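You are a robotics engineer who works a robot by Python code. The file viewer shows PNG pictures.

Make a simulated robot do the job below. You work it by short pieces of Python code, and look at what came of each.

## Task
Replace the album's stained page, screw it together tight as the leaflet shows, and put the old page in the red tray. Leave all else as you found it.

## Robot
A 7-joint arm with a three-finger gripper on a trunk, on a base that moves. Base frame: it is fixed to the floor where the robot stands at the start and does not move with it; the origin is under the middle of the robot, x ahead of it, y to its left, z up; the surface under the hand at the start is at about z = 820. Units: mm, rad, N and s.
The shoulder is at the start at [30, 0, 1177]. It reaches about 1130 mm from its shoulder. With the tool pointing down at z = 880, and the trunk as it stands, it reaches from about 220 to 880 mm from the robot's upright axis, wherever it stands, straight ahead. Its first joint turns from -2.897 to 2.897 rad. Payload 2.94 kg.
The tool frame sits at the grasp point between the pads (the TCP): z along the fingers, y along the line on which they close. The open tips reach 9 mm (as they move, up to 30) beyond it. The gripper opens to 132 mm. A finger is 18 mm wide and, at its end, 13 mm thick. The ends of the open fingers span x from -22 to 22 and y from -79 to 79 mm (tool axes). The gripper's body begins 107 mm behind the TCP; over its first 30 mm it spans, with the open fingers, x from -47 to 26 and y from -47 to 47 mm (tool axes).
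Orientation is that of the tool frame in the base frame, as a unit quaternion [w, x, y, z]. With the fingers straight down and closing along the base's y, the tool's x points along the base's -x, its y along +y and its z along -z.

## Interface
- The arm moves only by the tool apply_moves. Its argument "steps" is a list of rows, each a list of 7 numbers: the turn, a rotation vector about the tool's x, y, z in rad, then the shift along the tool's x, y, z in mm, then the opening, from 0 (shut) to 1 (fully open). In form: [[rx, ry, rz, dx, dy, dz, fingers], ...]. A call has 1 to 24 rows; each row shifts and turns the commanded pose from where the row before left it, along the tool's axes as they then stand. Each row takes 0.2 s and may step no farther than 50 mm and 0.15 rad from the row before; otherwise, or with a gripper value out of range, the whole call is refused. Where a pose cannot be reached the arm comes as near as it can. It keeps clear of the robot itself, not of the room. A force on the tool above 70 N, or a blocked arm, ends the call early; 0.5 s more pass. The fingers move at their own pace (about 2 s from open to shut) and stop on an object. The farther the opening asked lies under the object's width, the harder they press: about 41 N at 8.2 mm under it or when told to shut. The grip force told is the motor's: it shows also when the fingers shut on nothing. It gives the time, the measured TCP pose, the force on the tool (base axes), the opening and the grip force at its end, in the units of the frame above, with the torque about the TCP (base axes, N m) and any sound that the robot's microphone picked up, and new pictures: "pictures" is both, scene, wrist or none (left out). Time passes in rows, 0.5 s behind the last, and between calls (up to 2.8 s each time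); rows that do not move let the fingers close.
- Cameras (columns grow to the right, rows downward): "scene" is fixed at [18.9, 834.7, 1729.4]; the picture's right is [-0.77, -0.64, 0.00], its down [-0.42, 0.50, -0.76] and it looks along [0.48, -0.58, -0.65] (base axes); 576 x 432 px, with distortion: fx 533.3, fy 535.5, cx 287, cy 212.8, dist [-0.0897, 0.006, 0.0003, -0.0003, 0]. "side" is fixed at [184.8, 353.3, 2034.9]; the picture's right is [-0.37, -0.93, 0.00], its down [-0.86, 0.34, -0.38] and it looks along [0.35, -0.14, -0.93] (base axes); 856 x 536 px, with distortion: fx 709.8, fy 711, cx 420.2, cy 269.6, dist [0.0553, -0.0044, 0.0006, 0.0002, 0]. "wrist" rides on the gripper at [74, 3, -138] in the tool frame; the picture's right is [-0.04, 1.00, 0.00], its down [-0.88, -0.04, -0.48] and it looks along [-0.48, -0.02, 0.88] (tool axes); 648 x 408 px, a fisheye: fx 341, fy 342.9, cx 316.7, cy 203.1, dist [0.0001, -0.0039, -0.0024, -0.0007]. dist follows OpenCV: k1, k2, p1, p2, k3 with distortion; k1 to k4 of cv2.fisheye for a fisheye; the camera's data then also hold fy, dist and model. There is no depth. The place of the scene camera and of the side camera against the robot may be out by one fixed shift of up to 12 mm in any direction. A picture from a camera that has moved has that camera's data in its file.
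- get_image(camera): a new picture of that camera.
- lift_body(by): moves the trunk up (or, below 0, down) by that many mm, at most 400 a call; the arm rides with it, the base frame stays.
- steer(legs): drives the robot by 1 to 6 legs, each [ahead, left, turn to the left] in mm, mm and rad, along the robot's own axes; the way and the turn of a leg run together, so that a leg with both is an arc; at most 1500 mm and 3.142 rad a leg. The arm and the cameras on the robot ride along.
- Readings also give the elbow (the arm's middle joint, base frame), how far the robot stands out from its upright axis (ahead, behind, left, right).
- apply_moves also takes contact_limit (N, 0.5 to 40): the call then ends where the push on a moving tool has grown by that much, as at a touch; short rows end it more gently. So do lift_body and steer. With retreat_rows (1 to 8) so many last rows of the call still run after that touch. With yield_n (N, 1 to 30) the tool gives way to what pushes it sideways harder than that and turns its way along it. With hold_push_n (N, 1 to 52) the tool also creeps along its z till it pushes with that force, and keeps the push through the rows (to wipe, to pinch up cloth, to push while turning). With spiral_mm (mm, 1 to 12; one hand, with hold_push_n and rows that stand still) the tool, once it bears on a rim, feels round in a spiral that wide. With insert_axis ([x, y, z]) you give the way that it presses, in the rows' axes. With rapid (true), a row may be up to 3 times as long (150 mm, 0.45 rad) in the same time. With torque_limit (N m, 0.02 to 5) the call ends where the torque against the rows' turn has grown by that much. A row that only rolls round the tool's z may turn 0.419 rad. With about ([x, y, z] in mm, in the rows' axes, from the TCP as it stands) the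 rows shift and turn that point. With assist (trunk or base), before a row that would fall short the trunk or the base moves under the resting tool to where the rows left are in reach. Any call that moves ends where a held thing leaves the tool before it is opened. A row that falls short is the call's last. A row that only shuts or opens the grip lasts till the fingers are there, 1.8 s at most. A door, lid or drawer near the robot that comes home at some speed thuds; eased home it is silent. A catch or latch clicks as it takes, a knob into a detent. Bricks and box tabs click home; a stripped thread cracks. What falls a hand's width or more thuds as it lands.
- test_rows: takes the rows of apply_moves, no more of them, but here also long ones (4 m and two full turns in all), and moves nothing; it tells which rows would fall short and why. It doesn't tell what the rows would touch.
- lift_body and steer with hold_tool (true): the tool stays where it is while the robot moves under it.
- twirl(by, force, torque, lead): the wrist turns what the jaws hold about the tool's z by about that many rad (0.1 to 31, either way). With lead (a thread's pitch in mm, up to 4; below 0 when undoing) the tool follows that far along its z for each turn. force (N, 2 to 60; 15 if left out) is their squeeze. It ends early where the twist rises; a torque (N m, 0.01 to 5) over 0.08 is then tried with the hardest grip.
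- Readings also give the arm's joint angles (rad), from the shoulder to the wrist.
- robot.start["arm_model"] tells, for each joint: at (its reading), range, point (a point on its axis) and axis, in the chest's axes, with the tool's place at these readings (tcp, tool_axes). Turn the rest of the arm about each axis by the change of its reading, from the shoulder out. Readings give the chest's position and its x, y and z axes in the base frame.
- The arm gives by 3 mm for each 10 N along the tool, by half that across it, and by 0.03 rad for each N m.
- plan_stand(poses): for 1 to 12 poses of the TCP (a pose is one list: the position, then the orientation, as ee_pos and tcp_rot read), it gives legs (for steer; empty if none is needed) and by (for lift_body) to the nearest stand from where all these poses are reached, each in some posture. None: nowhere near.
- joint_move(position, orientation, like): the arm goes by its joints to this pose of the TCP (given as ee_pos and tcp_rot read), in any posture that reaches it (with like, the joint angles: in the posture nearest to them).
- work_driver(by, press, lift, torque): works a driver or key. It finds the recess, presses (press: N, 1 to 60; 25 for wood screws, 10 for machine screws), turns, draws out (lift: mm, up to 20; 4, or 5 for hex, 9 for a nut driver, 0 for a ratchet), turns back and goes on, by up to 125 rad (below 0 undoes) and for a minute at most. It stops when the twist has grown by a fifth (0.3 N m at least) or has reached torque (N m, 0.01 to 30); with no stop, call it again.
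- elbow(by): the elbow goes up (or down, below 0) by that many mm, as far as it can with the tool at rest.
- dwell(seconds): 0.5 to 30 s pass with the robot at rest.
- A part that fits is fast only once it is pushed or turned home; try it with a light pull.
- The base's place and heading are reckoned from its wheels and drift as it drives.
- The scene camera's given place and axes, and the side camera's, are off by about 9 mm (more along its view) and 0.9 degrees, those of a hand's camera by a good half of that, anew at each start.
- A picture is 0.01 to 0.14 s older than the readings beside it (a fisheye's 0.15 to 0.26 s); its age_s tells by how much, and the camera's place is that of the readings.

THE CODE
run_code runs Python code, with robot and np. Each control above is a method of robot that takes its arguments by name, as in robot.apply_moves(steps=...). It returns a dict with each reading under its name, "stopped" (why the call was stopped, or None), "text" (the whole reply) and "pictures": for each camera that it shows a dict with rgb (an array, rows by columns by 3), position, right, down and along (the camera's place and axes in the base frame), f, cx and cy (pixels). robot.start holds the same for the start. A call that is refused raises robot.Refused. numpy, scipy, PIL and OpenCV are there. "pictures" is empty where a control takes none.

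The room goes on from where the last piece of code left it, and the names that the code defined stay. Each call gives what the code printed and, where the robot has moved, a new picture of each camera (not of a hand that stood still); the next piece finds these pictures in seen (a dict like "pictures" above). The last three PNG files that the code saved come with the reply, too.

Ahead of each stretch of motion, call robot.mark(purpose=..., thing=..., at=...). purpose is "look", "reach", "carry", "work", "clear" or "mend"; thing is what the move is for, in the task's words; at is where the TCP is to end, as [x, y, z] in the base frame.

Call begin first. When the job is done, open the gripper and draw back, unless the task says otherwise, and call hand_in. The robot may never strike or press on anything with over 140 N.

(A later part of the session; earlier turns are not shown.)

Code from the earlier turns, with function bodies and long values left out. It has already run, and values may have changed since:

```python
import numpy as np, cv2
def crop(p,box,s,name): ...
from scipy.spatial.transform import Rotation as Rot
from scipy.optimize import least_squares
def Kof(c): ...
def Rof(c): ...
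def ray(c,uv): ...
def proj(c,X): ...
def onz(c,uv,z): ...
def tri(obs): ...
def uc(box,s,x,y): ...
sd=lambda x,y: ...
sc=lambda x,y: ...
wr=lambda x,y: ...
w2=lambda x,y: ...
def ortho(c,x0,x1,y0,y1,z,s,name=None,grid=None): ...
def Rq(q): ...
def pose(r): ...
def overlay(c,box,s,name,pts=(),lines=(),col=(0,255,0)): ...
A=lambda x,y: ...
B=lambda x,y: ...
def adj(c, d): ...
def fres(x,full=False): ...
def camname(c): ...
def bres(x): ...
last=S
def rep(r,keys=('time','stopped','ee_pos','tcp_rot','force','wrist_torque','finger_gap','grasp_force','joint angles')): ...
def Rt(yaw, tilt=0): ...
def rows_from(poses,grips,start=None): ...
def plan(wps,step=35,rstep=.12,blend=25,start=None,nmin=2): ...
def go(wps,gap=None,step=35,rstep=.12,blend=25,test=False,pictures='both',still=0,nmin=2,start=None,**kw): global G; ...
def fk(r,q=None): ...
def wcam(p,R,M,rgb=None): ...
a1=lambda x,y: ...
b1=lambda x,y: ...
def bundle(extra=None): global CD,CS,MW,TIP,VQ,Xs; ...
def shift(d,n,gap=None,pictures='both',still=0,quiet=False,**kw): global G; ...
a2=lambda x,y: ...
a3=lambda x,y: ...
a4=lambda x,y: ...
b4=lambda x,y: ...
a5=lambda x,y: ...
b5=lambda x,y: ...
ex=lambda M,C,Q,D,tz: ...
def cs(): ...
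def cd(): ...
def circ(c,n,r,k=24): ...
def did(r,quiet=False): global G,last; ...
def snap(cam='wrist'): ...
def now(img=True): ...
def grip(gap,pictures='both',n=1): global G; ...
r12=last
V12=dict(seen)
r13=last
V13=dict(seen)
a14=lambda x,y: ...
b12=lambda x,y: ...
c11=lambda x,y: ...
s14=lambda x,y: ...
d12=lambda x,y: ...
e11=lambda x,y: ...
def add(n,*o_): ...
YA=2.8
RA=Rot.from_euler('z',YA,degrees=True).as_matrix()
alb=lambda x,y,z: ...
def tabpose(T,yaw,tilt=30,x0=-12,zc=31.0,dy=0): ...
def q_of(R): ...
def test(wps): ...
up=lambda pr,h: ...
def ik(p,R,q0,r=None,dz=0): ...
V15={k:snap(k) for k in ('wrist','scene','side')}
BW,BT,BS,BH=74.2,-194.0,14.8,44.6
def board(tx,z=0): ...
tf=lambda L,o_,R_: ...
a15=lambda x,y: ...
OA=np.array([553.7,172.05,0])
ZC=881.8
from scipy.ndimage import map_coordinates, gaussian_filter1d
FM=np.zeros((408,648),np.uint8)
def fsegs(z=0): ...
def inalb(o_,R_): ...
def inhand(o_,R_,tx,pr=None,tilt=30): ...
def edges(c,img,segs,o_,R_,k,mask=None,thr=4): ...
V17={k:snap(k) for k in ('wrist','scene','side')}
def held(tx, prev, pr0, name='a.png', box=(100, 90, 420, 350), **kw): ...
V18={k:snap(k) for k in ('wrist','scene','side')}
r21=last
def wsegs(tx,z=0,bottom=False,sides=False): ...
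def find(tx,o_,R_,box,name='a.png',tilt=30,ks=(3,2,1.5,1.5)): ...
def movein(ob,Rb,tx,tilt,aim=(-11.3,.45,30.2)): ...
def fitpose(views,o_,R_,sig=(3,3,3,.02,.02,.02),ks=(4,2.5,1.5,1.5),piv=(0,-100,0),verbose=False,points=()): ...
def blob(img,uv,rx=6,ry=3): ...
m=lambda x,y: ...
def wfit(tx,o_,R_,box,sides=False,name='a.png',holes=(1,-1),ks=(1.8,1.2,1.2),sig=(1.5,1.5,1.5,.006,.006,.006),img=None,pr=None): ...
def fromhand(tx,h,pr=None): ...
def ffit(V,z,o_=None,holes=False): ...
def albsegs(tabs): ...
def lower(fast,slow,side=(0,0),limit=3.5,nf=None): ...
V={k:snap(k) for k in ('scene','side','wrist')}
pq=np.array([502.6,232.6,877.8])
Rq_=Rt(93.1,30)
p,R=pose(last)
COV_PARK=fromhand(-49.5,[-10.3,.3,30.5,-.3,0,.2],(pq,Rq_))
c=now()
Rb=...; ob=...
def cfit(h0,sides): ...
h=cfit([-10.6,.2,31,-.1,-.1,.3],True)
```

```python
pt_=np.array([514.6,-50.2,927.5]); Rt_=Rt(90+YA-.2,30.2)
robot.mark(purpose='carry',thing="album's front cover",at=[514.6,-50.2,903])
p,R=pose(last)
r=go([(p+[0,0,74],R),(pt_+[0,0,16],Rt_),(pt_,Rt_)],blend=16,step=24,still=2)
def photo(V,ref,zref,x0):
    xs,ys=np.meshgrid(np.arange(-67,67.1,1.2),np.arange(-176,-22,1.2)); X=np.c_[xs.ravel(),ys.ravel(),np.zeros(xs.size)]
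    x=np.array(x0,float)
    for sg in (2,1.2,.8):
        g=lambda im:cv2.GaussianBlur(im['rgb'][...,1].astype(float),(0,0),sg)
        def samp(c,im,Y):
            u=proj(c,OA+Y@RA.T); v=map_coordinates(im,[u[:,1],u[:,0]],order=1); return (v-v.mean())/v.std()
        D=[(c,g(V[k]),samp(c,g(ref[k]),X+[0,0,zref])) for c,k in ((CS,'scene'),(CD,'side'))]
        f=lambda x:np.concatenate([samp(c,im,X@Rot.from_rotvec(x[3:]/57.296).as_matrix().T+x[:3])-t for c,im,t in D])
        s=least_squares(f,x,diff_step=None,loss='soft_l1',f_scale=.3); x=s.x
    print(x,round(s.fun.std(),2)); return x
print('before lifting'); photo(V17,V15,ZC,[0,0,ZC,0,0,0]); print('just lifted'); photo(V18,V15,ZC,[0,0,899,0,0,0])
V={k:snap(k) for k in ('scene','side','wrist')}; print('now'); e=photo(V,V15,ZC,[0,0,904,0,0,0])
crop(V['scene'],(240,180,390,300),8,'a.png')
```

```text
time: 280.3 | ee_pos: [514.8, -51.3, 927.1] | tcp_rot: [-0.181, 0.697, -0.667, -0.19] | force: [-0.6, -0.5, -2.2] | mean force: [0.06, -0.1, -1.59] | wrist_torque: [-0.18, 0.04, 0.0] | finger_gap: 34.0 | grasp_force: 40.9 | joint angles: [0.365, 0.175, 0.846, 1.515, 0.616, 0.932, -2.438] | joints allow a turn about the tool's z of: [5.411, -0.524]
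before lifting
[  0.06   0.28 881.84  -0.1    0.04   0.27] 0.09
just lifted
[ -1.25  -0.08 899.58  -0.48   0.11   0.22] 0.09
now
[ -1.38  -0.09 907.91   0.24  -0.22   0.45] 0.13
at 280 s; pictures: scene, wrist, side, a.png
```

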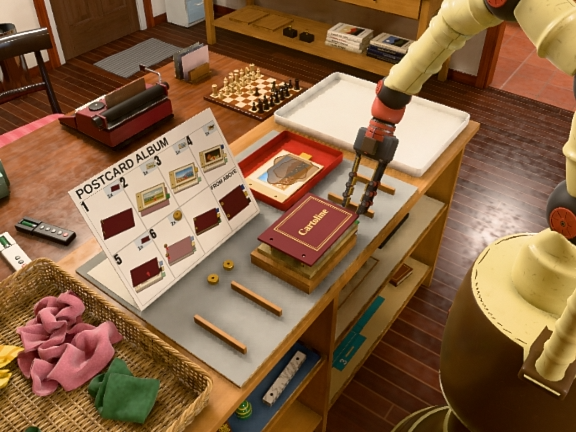

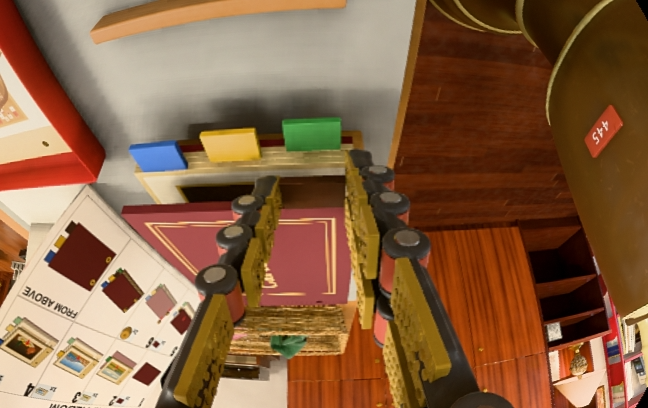

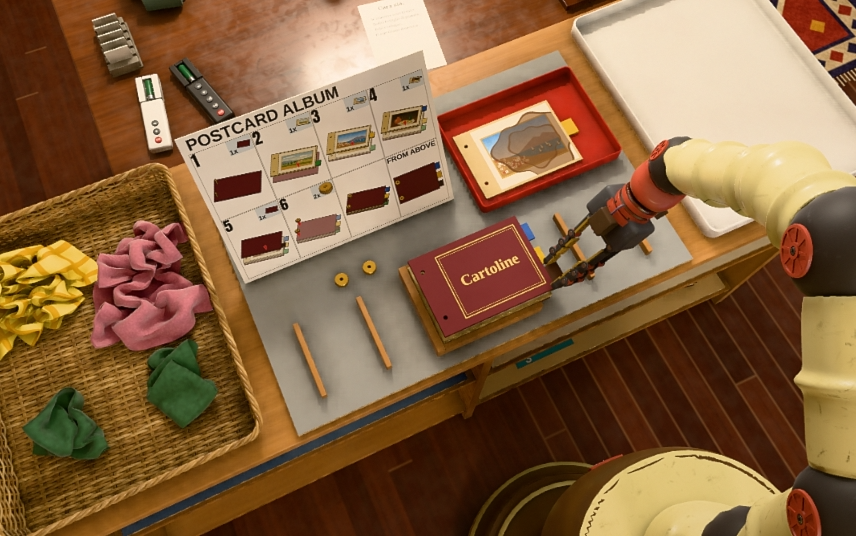

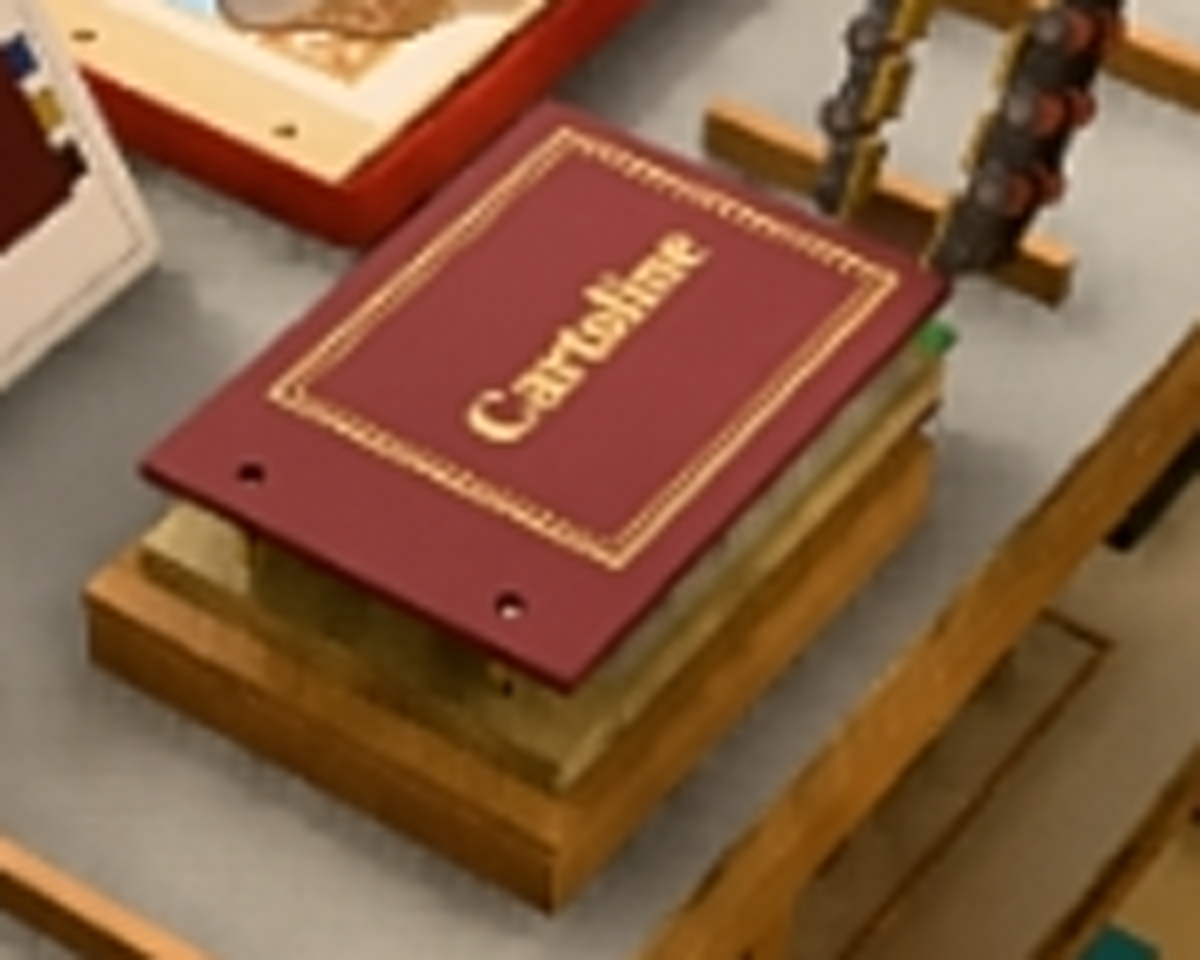

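```python
p,R=pose(last); R2=Rot.from_rotvec(RA@np.array([-.25,0,-.33])/57.296).as_matrix()@R
r=go([(p+[0,0.1,-6.5],R2)],step=3,still=1,pictures='none')
V={k:snap(k) for k in ('scene','side')}; e=photo(V,V15,ZC,[0,0,900.5,0,0,0])
if np.hypot(e[0],e[1])<1.0:
    z0=r['ee_pos'][2]
    r=shift(RA@[-e[0]*.3,-e[1]*.5,-9],8,contact_limit=2,still=2)
    V={k:snap(k) for k in ('scene','side','wrist')}; e=photo(V,V15,ZC,[0,0,e[2]-9,0,0,0])
    crop(V['side'],(390,200,570,360),6,'b.png'); crop(V['wrist'],(100,90,420,350),4,'c.png')
```

```text
time: 281.5 | ee_pos: [515.5, -49.2, 921.3] | tcp_rot: [-0.181, 0.697, -0.667, -0.191] | force: [0.7, 0.1, -1.4] | wrist_torque: [-0.18, 0.06, -0.02] | finger_gap: 34.0 | grasp_force: 40.8 | joint angles: [0.363, 0.185, 0.853, 1.508, 0.621, 0.923, -2.445] | joints allow a turn about the tool's z of: [5.411, -0.524]
[ -1.33   1.32 900.58   0.24  -0.03   0.4 ] 0.1
at 282 s; pictures: scene, wrist, side
```

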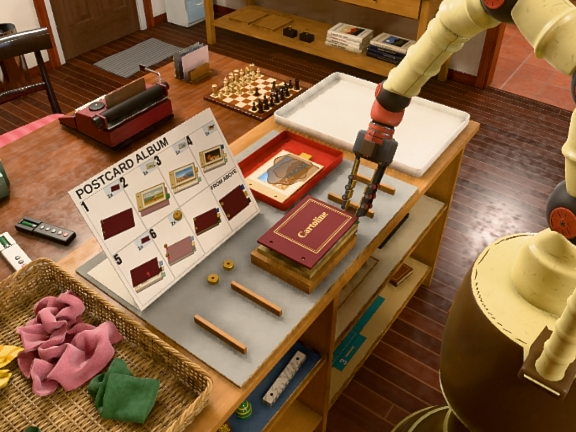

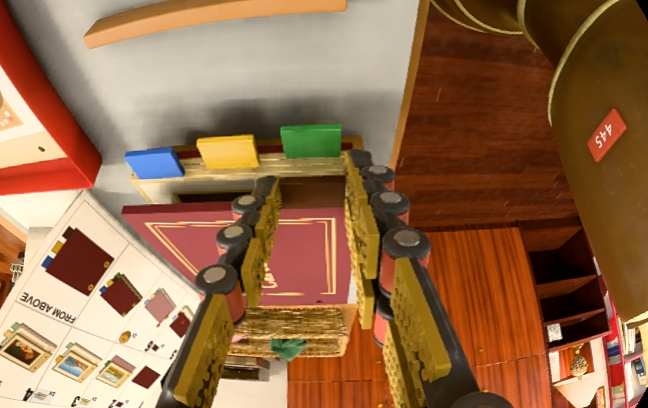

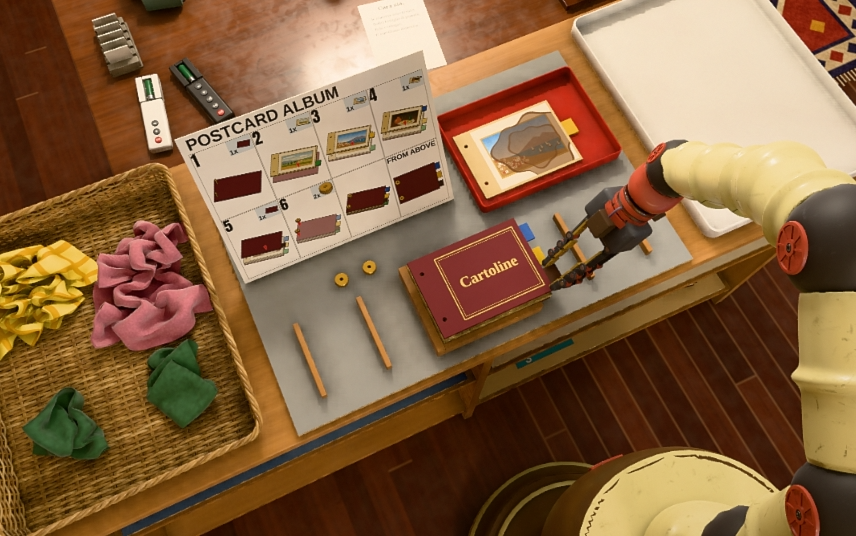

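```python
p,R=pose(last); R2=Rot.from_rotvec(RA@np.array([0,0,-.15])/57.296).as_matrix()@R
r=go([(p+RA@[.6,-1.2,-.5],R2)],step=3,nmin=1,still=1,pictures='none')
V={k:snap(k) for k in ('scene','side')}; e=photo(V,V15,ZC,[0,0,900,0,0,0])
if np.hypot(e[0],e[1])<1.1:
    r=shift(RA@[-e[0]*.3,-e[1]*.3,-9],8,contact_limit=2,still=2)
    V={k:snap(k) for k in ('scene','side','wrist')}; e=photo(V,V15,ZC,[0,0,e[2]-9,0,0,0])
    crop(V['side'],(390,200,570,360),6,'b.png'); crop(V['wrist'],(100,90,420,350),4,'c.png')
```

```text
time: 282.2 | ee_pos: [514.8, -52.2, 921.4] | tcp_rot: [-0.18, 0.695, -0.67, -0.188] | force: [-0.3, 0.0, -1.1] | wrist_torque: [-0.19, 0.09, -0.05] | finger_gap: 34.0 | grasp_force: 40.8 | joint angles: [0.367, 0.183, 0.853, 1.51, 0.623, 0.916, -2.44] | joints allow a turn about the tool's z of: [5.411, -0.524]
[  1.39  -1.4  900.82   0.25  -0.24  -0.08] 0.11
at 282 s; pictures: scene, wrist, side
```

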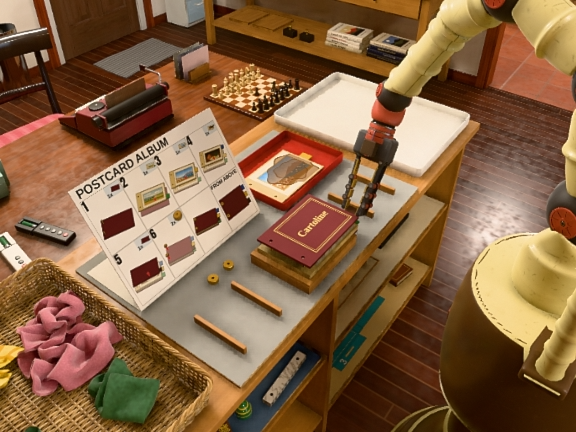

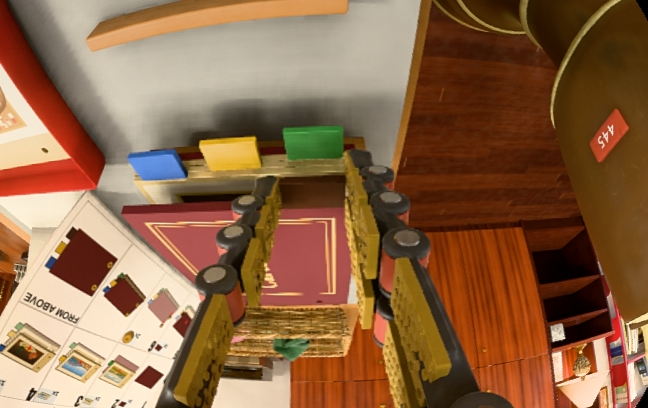

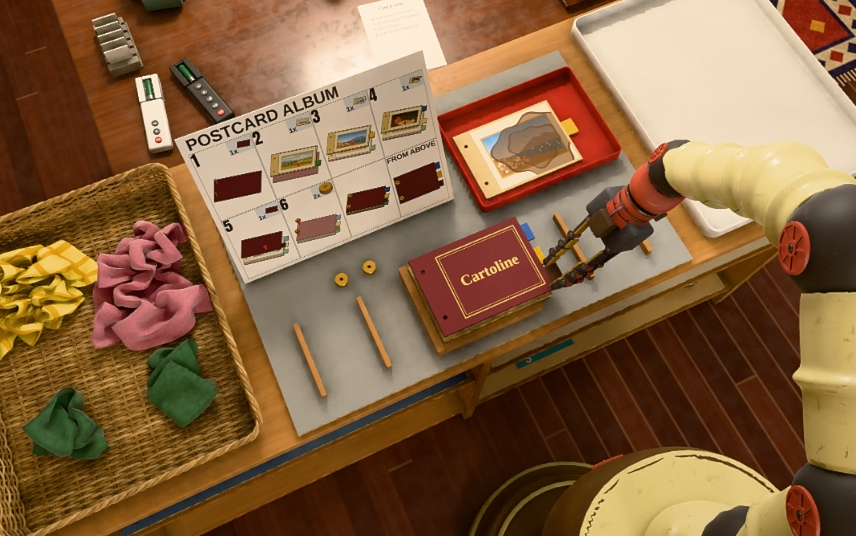

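```python
r=shift(RA@[-.8,.7,-2.4],3,pictures='none')
V={k:snap(k) for k in ('scene','side')}; e=photo(V,V15,ZC,[0,0,898.5,0,0,0])
if np.hypot(e[0],e[1])<1.3:
    r=shift(RA@[-e[0]*.3,-e[1]*.3,-7],7,contact_limit=2.2,still=2)
    V={k:snap(k) for k in ('scene','side','wrist')}; e=photo(V,V15,ZC,[0,0,e[2]-6,0,0,0])
    crop(V['side'],(390,200,570,360),6,'b.png'); crop(V['wrist'],(100,90,420,350),4,'c.png')
```

```text
time: 283.1 | ee_pos: [513.4, -51.0, 917.4] | tcp_rot: [-0.18, 0.695, -0.67, -0.188] | force: [-0.1, 0.4, -0.7] | wrist_torque: [-0.17, 0.07, -0.02] | finger_gap: 34.0 | grasp_force: 40.6 | joint angles: [0.365, 0.185, 0.859, 1.511, 0.625, 0.911, -2.443] | joints allow a turn about the tool's z of: [5.411, -0.524]
[  0.78  -0.55 896.83  -0.07  -0.22  -0.03] 0.08
time: 285.1 | ee_pos: [515.0, -50.7, 910.1] | tcp_rot: [-0.18, 0.695, -0.67, -0.188] | force: [0.3, -0.1, -0.2] | mean force: [0.0, 0.24, -1.54] | wrist_torque: [-0.14, 0.07, -0.01] | finger_gap: 34.0 | grasp_force: 40.6 | joint angles: [0.365, 0.195, 0.866, 1.504, 0.632, 0.901, -2.454] | joints allow a turn about the tool's z of: [5.411, -0.524]
[  0.54  -0.   888.73  -0.05  -0.23  -0.01] 0.13
at 285 s; pictures: scene, wrist, side, b.png, c.png
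```

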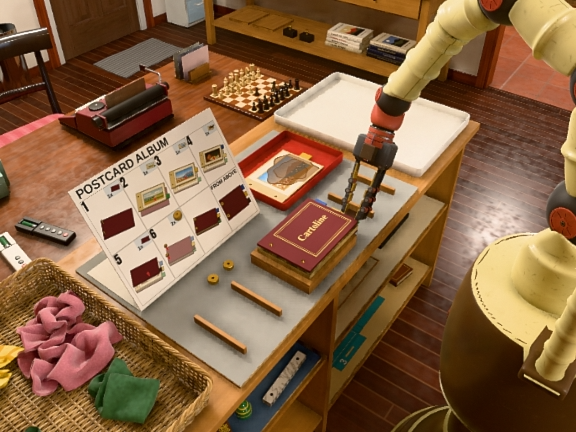

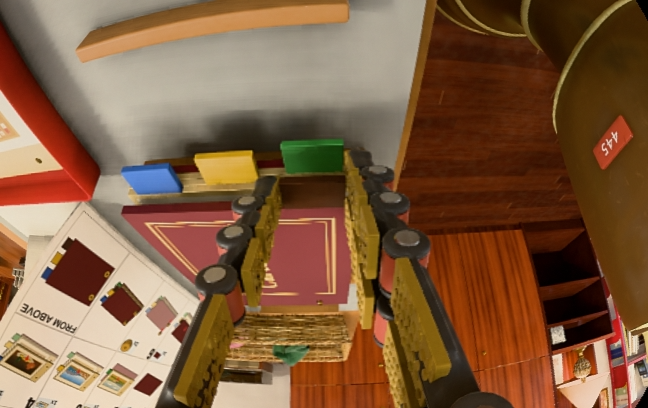

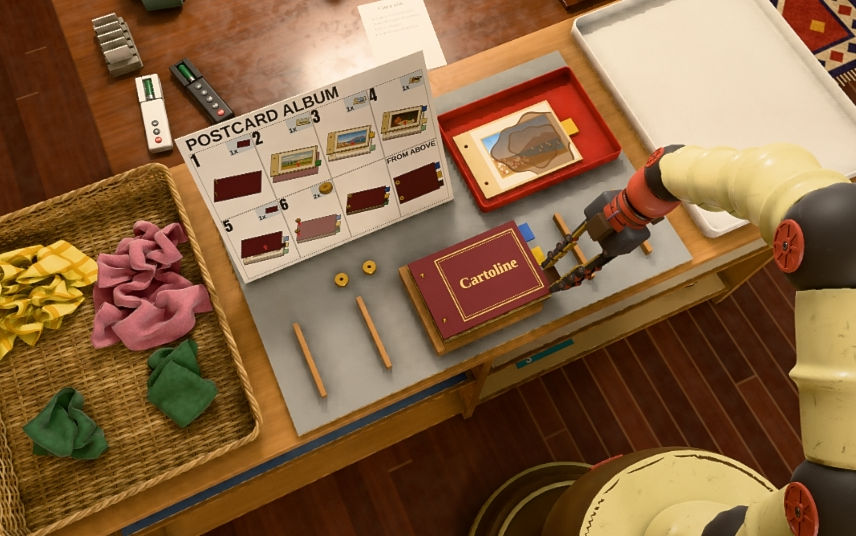

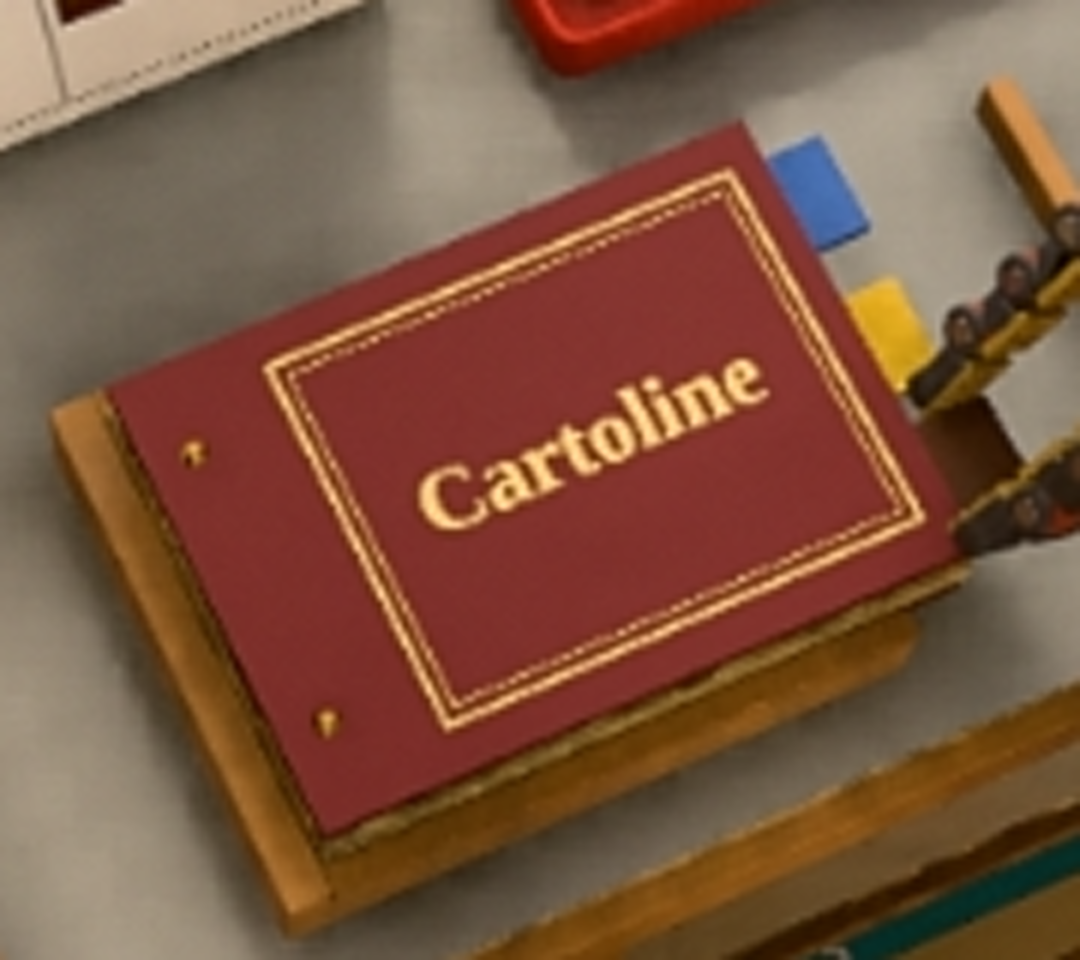

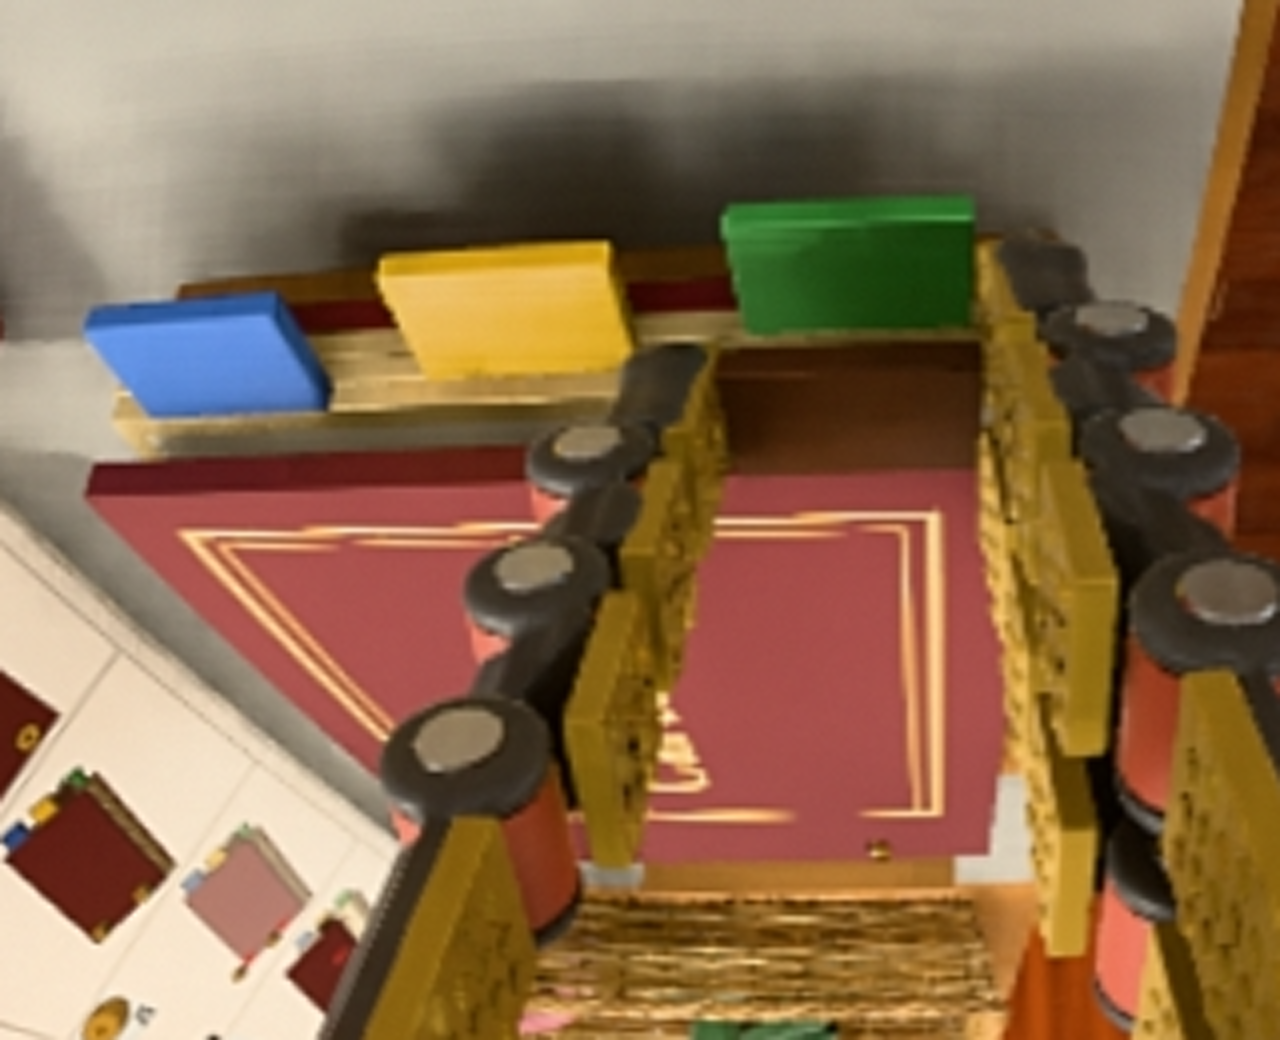

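```python
r=lower(4,8,(-.3,0),limit=4)
V={k:snap(k) for k in ('scene','side')}; e=photo(V,V15,ZC,[0,0,ZC,0,0,0])
assert abs(e[2]-ZC)<2
robot.mark(purpose='clear',thing="album's front cover",at=[515,-52,950])
r=grip(39,pictures='none')
robot.mark(purpose='reach',thing='far nut of the album',at=[667,250.5,862])
p,R=pose(last)
r=go([(p+[0,-2,48],R),([667,250.5,950],Rt(88)),([667,250.5,880],Rt(88))],blend=22,step=36,still=1)
V={k:snap(k) for k in ('scene','side','wrist')}; crop(V['wrist'],(230,120,400,290),6,'c.png')
c=wcam(*pose(last),MW); u=proj(c,[667,250.5,843.3]); u=blob(V['wrist']['rgb'],u,9,9); u=blob(V['wrist']['rgb'],u,9,9); h=onz(c,u,843.3); print(u,h)
```

```text
time: 287.4 | ee_pos: [516.0, -49.8, 902.3] | tcp_rot: [-0.179, 0.695, -0.67, -0.188] | force: [0.9, -0.3, -0.1] | wrist_torque: [-0.15, 0.08, 0.04] | finger_gap: 34.0 | grasp_force: 41.2 | joint angles: [0.363, 0.208, 0.871, 1.497, 0.637, 0.892, -2.461] | joints allow a turn about the tool's z of: [5.585, -0.524] | stopped in row 9: the force on the tool changed by as much as was asked; the commanded pose now lies on the row's line, as far along as the tool got
[  0.48   0.25 881.94  -0.01  -0.09  -0.04] 0.09
time: 288.1 | ee_pos: [514.8, -49.8, 901.4] | tcp_rot: [-0.18, 0.695, -0.67, -0.189] | force: [-0.7, -0.3, 1.0] | mean force: [-0.02, 0.02, 0.19] | wrist_torque: [-0.01, 0.02, -0.01] | finger_gap: 39.2 | grasp_force: 0.1 | joint angles: [0.365, 0.208, 0.873, 1.497, 0.637, 0.892, -2.461] | joints allow a turn about the tool's z of: [5.585, -0.524]
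time: 292.3 | ee_pos: [668.3, 249.5, 881.6] | tcp_rot: [0.0, -0.695, 0.719, -0.003] | force: [0.3, -0.4, 0.7] | wrist_torque: [0.01, 0.01, 0.02] | finger_gap: 39.2 | grasp_force: 0.1 | joint angles: [-0.374, 0.597, 0.593, 1.134, -0.005, 0.808, -1.161] | joints allow a turn about the tool's z of: [4.014, -1.745]
[316.49 184.93] [666.86 250.5  843.3 ]
at 292 s; pictures: scene, wrist, side, c.png
```

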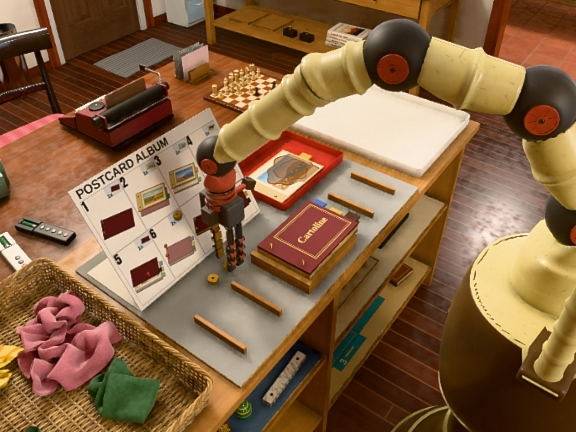

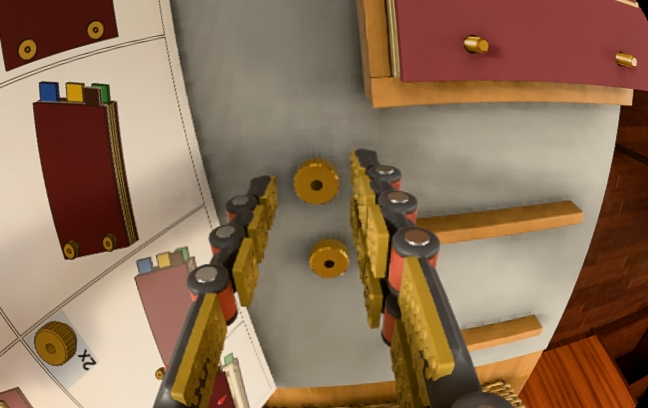

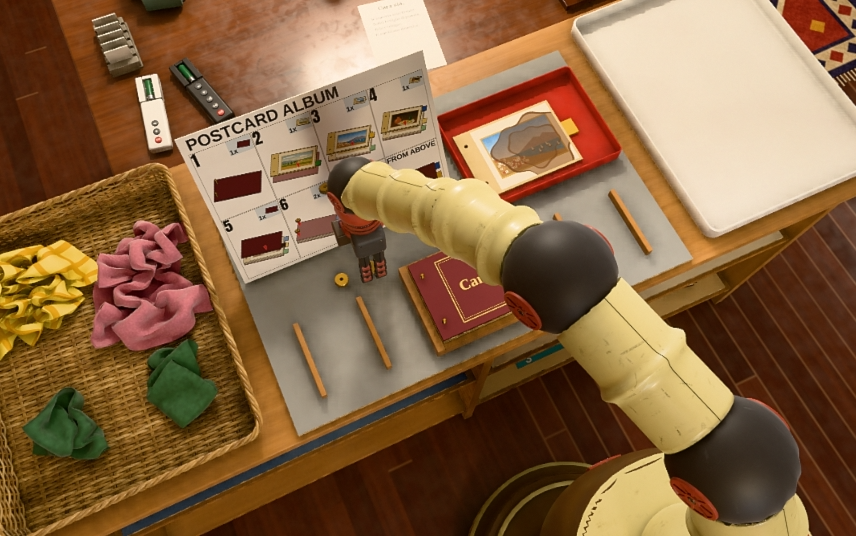

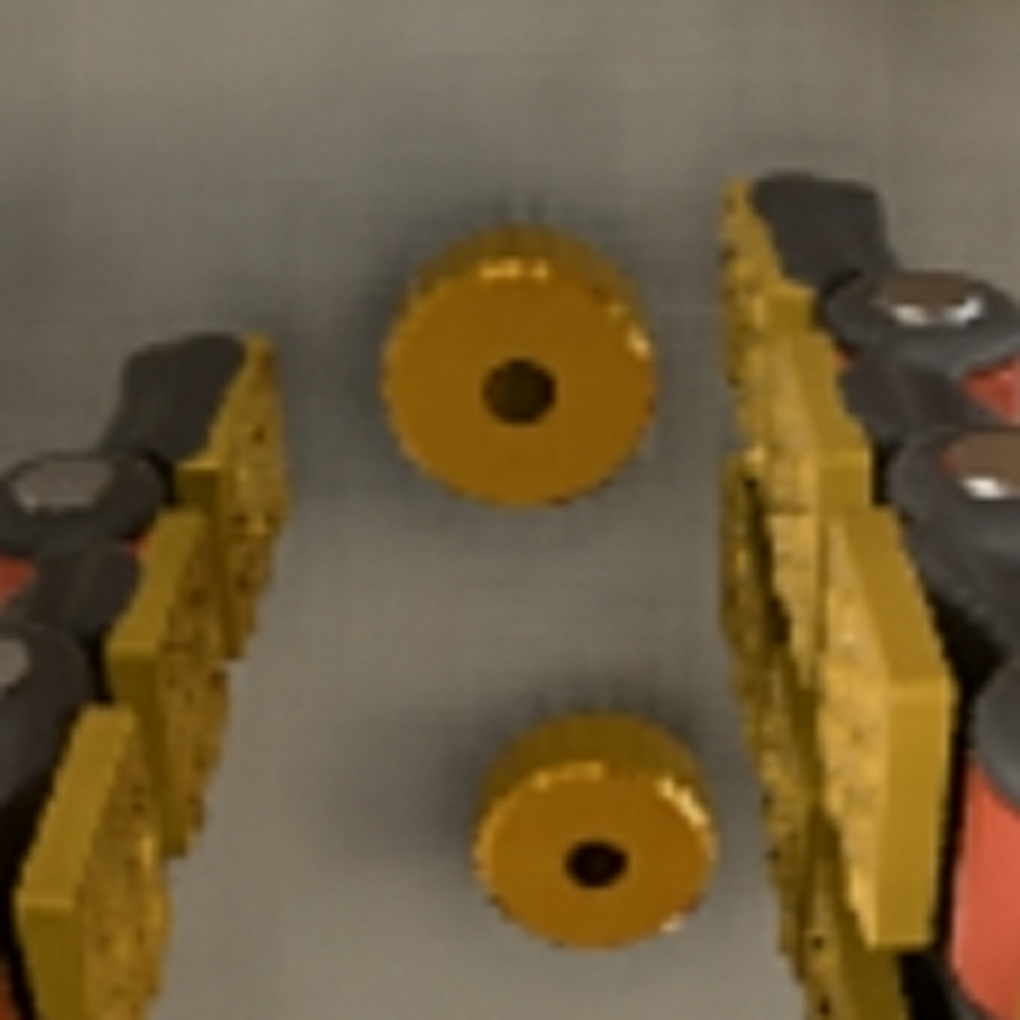

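```python
r=go([([h[0]+.3,h[1],862.5],Rt(88))],step=9,pictures='none')
r=grip(17,pictures='wrist'); assert 22<r['finger_gap']<26 and r['grasp_force']>10
ZG=r['ee_pos'][2]
robot.mark(purpose='carry',thing='far nut of the album',at=[598.4,174.3,924])
p,R=pose(last)
r=go([(p+[0,0,62],Rt(110)),([598.4,174.3,950],Rt(160)),([598.4,174.3,930],Rt(165))],blend=15,step=26,rstep=.13,still=1)
r35=last; V35={k:snap(k) for k in ('scene','side','wrist')}
CSEG=[([-BW,BT,0],[BW,BT,0],[0,1,0]),([BW,BT,-6],[BW,BS,-6],[0,0,1]),([-BW,BT,0],[-BW,BS,0],[1,0,0]),([-BW,BS,0],[BW,BS,0],[0,-1,0])]
def postin(r_,img,s,off=(0,0),name=None):
    c=wcam(*pose(r_),MW,img); a,b=fitpose([(c,img,CSEG,FM)],alb(0,0,ZC),RA,sig=(2,2,2,.004,.004,.004),ks=(4,3,2,1.5),piv=(s*BH,0,0),verbose=True)
    p,R=pose(r_); X=a+b@[s*BH-off[0],-off[1],10]; print('post top in tool',(X-p)@R,'in base, from the TCP',X-p,'tilt',Rot.from_matrix(RA.T@b).as_rotvec()*1e3)
    if name: overlay(c,(200,20,620,340),3,name,lines=tf(board(-49.5),a,b))
    return (X-p)@R
postin(r12,V12['wrist']['rgb'],1); postin(r13,V13['wrist']['rgb'],1); t=postin(last,V35['wrist']['rgb'],1,(.48,.25),'a.png')
crop(V35['scene'],(240,200,320,280),12,'b.png'); print(blob(V35['wrist']['rgb'],(314,200),9,9))
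```

```text
time: 293.6 | ee_pos: [666.2, 251.0, 862.6] | tcp_rot: [0.0, -0.696, 0.718, 0.002] | force: [-0.1, -0.8, 0.1] | wrist_torque: [-0.01, 0.01, 0.0] | finger_gap: 39.2 | grasp_force: 0.0 | joint angles: [-0.374, 0.62, 0.602, 1.129, 0.005, 0.787, -1.168] | joints allow a turn about the tool's z of: [4.014, -1.745]
time: 295.3 | ee_pos: [666.2, 251.4, 862.6] | tcp_rot: [-0.001, -0.696, 0.718, 0.002] | force: [0.4, -0.4, 0.5] | mean force: [-0.34, 0.09, -0.03] | wrist_torque: [-0.01, -0.01, 0.0] | finger_gap: 24.2 | grasp_force: 24.2 | joint angles: [-0.374, 0.623, 0.6, 1.126, 0.003, 0.792, -1.166] | joints allow a turn about the tool's z of: [4.014, -1.745]
time: 298.5 | ee_pos: [597.4, 173.5, 930.0] | tcp_rot: [-0.001, 0.991, -0.136, 0.002] | force: [-0.3, 0.5, 0.2] | wrist_torque: [-0.01, -0.02, 0.05] | finger_gap: 24.2 | grasp_force: 23.9 | joint angles: [-0.295, 0.309, 0.677, 1.417, 0.0, 0.731, -2.574] | joints allow a turn about the tool's z of: [5.585, -0.349]
n 143 med res px 0.13 pt res []
post top in tool [ 0.87  0.04 32.51] in base, from the TCP [  0.9  -0.2 -32.5] tilt [-1.81  1.22 -2.28]
n 139 med res px 0.12 pt res []
post top in tool [ 0.9   0.47 36.87] in base, from the TCP [  0.68  -0.67 -36.87] tilt [-0.07  2.1  -0.07]
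n 139 med res px 0.13 pt res []
post top in tool [ 0.58 -0.83 37.27] in base, from the TCP [  0.94   0.69 -37.27] tilt [ 0.01  0.45 -3.36]
[313.9 200.1]
at 298 s; pictures: scene, wrist, side, a.png, b.png
```

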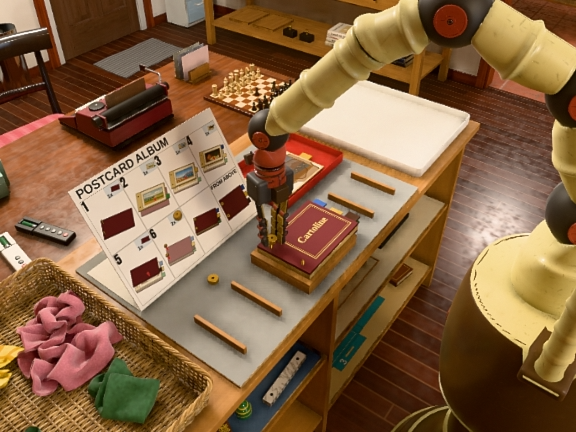

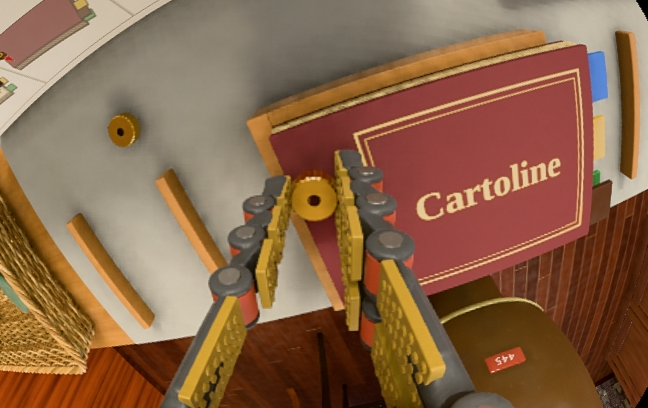

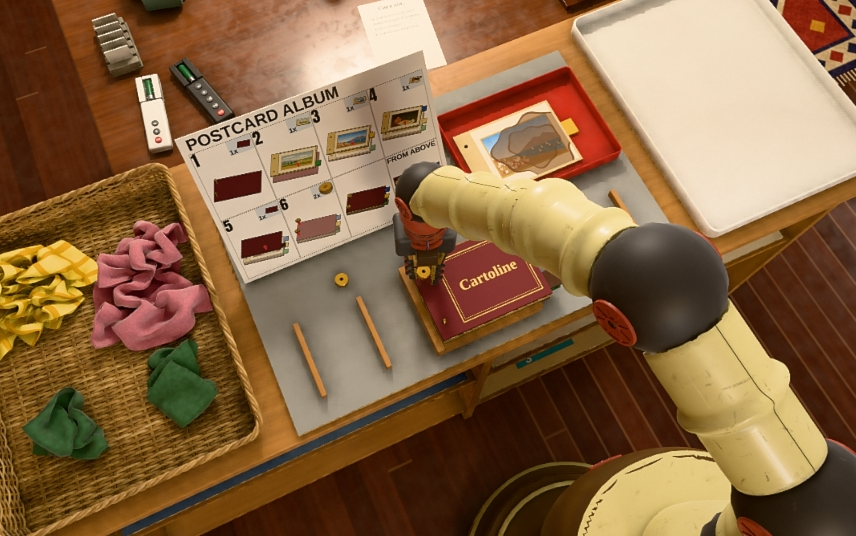

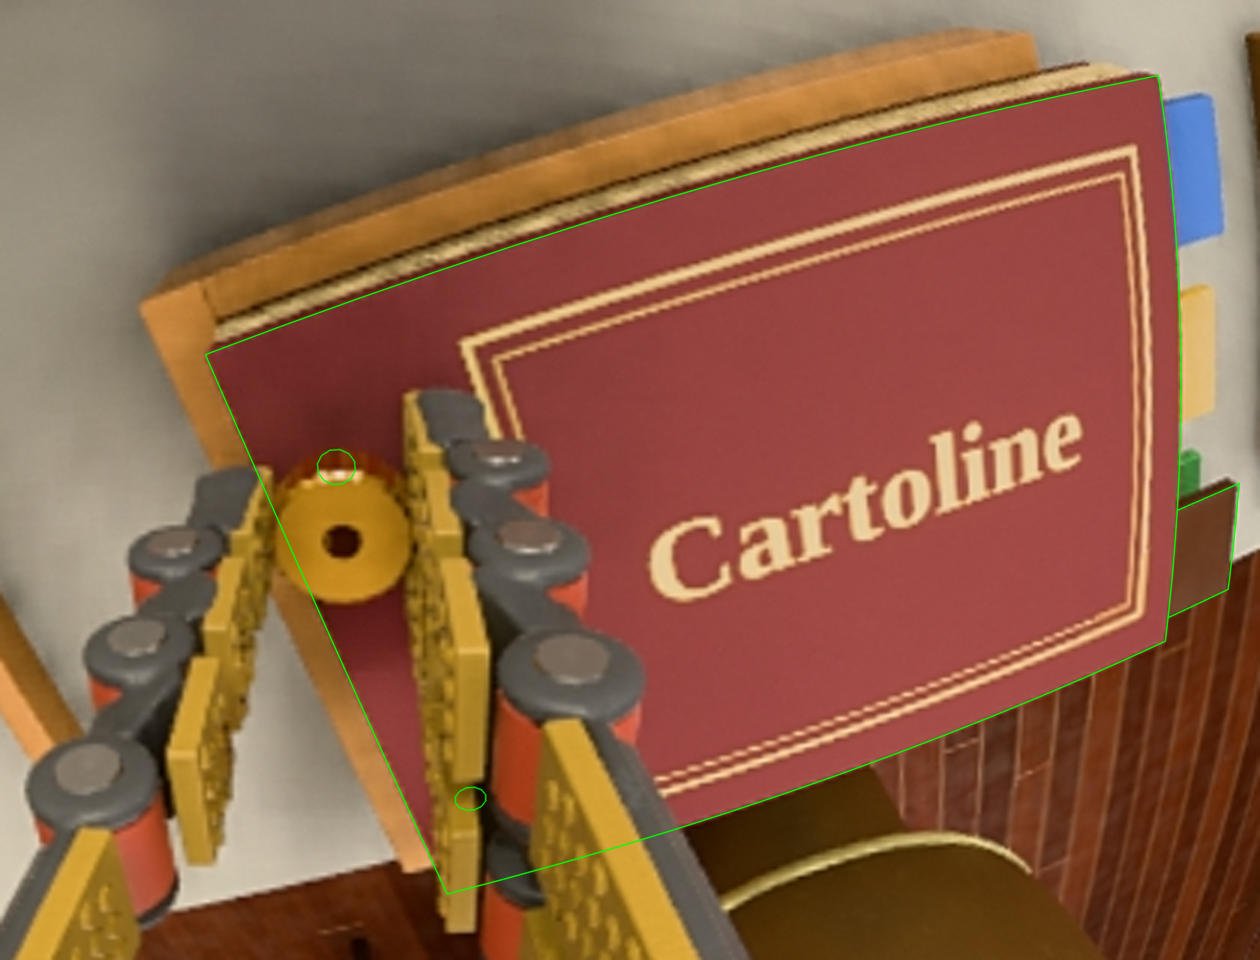

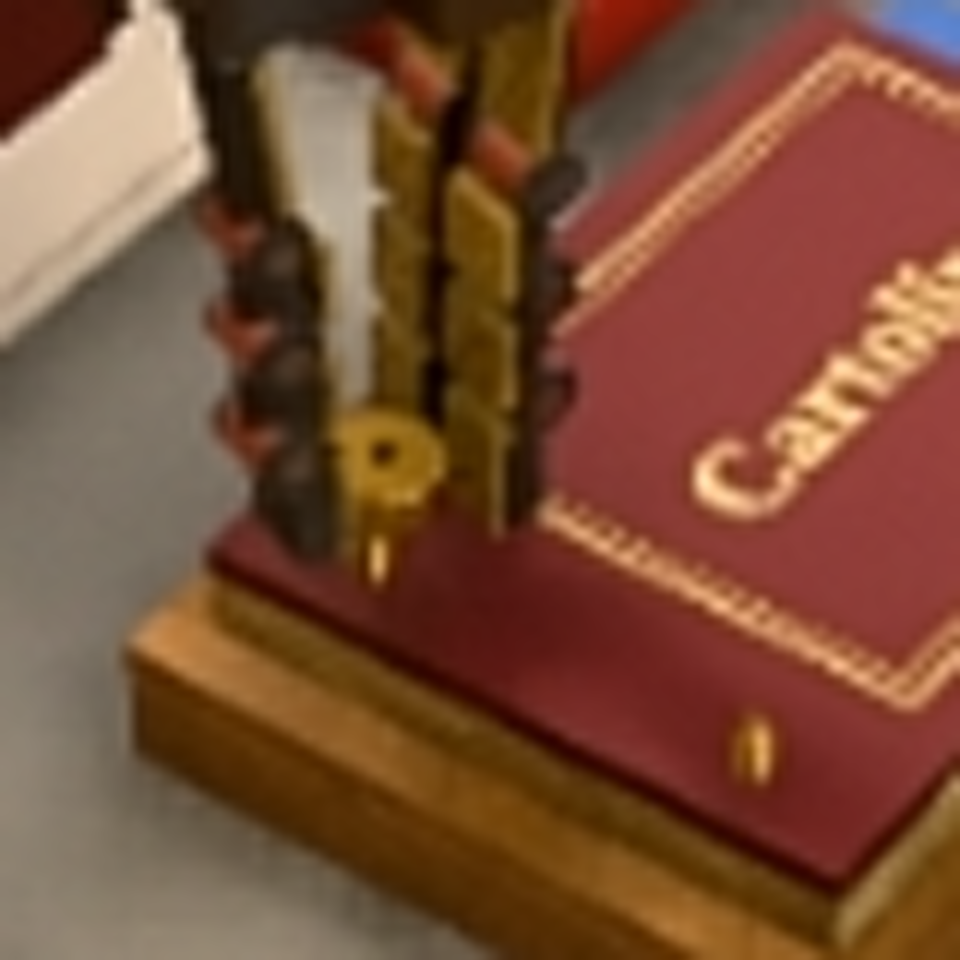

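```python
R=pose(last)[1]
r=shift(R@[-.25,-1.0,2.5],3,pictures='none')
t=postin(last,snap()['rgb'],1,(.48,.25))
if np.hypot(t[0]-.9,t[1]-.35)<.8:
    r=shift(R@[0,0,10],10,contact_limit=4,pictures='none')
    t=postin(last,snap()['rgb'],1,(.48,.25),'a.png'); crop(snap('scene'),(240,200,320,280),12,'b.png'); print(blob(snap()['rgb'],(314,200),9,9))
```

```text
time: 299.3 | ee_pos: [597.0, 173.8, 927.3] | tcp_rot: [0.0, 0.991, -0.132, 0.0] | force: [0.2, -0.3, -0.8] | wrist_torque: [-0.02, 0.02, -0.02] | finger_gap: 24.2 | grasp_force: 23.9 | joint angles: [-0.298, 0.314, 0.677, 1.414, -0.002, 0.73, -2.58] | joints allow a turn about the tool's z of: [5.585, -0.349]
n 141 med res px 0.14 pt res []
post top in tool [ 1.53 -0.   36.31] in base, from the TCP [  1.48  -0.4  -36.31] tilt [0.11 5.52 5.93]
time: 300.5 | ee_pos: [598.2, 173.6, 925.6] | tcp_rot: [0.0, 0.991, -0.132, 0.001] | force: [0.5, 0.6, 0.0] | wrist_torque: [-0.01, -0.03, -0.01] | finger_gap: 24.2 | grasp_force: 23.6 | joint angles: [-0.298, 0.316, 0.679, 1.414, -0.002, 0.726, -2.58] | joints allow a turn about the tool's z of: [5.585, -0.349] | stopped in row 3: the force on the tool changed by as much as was asked; the commanded pose now lies on the row's line, as far along as the tool got
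n 141 med res px 0.12 pt res []
post top in tool [ 1.39  0.22 34.  ] in base, from the TCP [  1.35  -0.58 -34.  ] tilt [-0.22  2.78 -2.26]
[313.96 200.14]
at 301 s; pictures: scene, wrist, side, a.png, b.png
```

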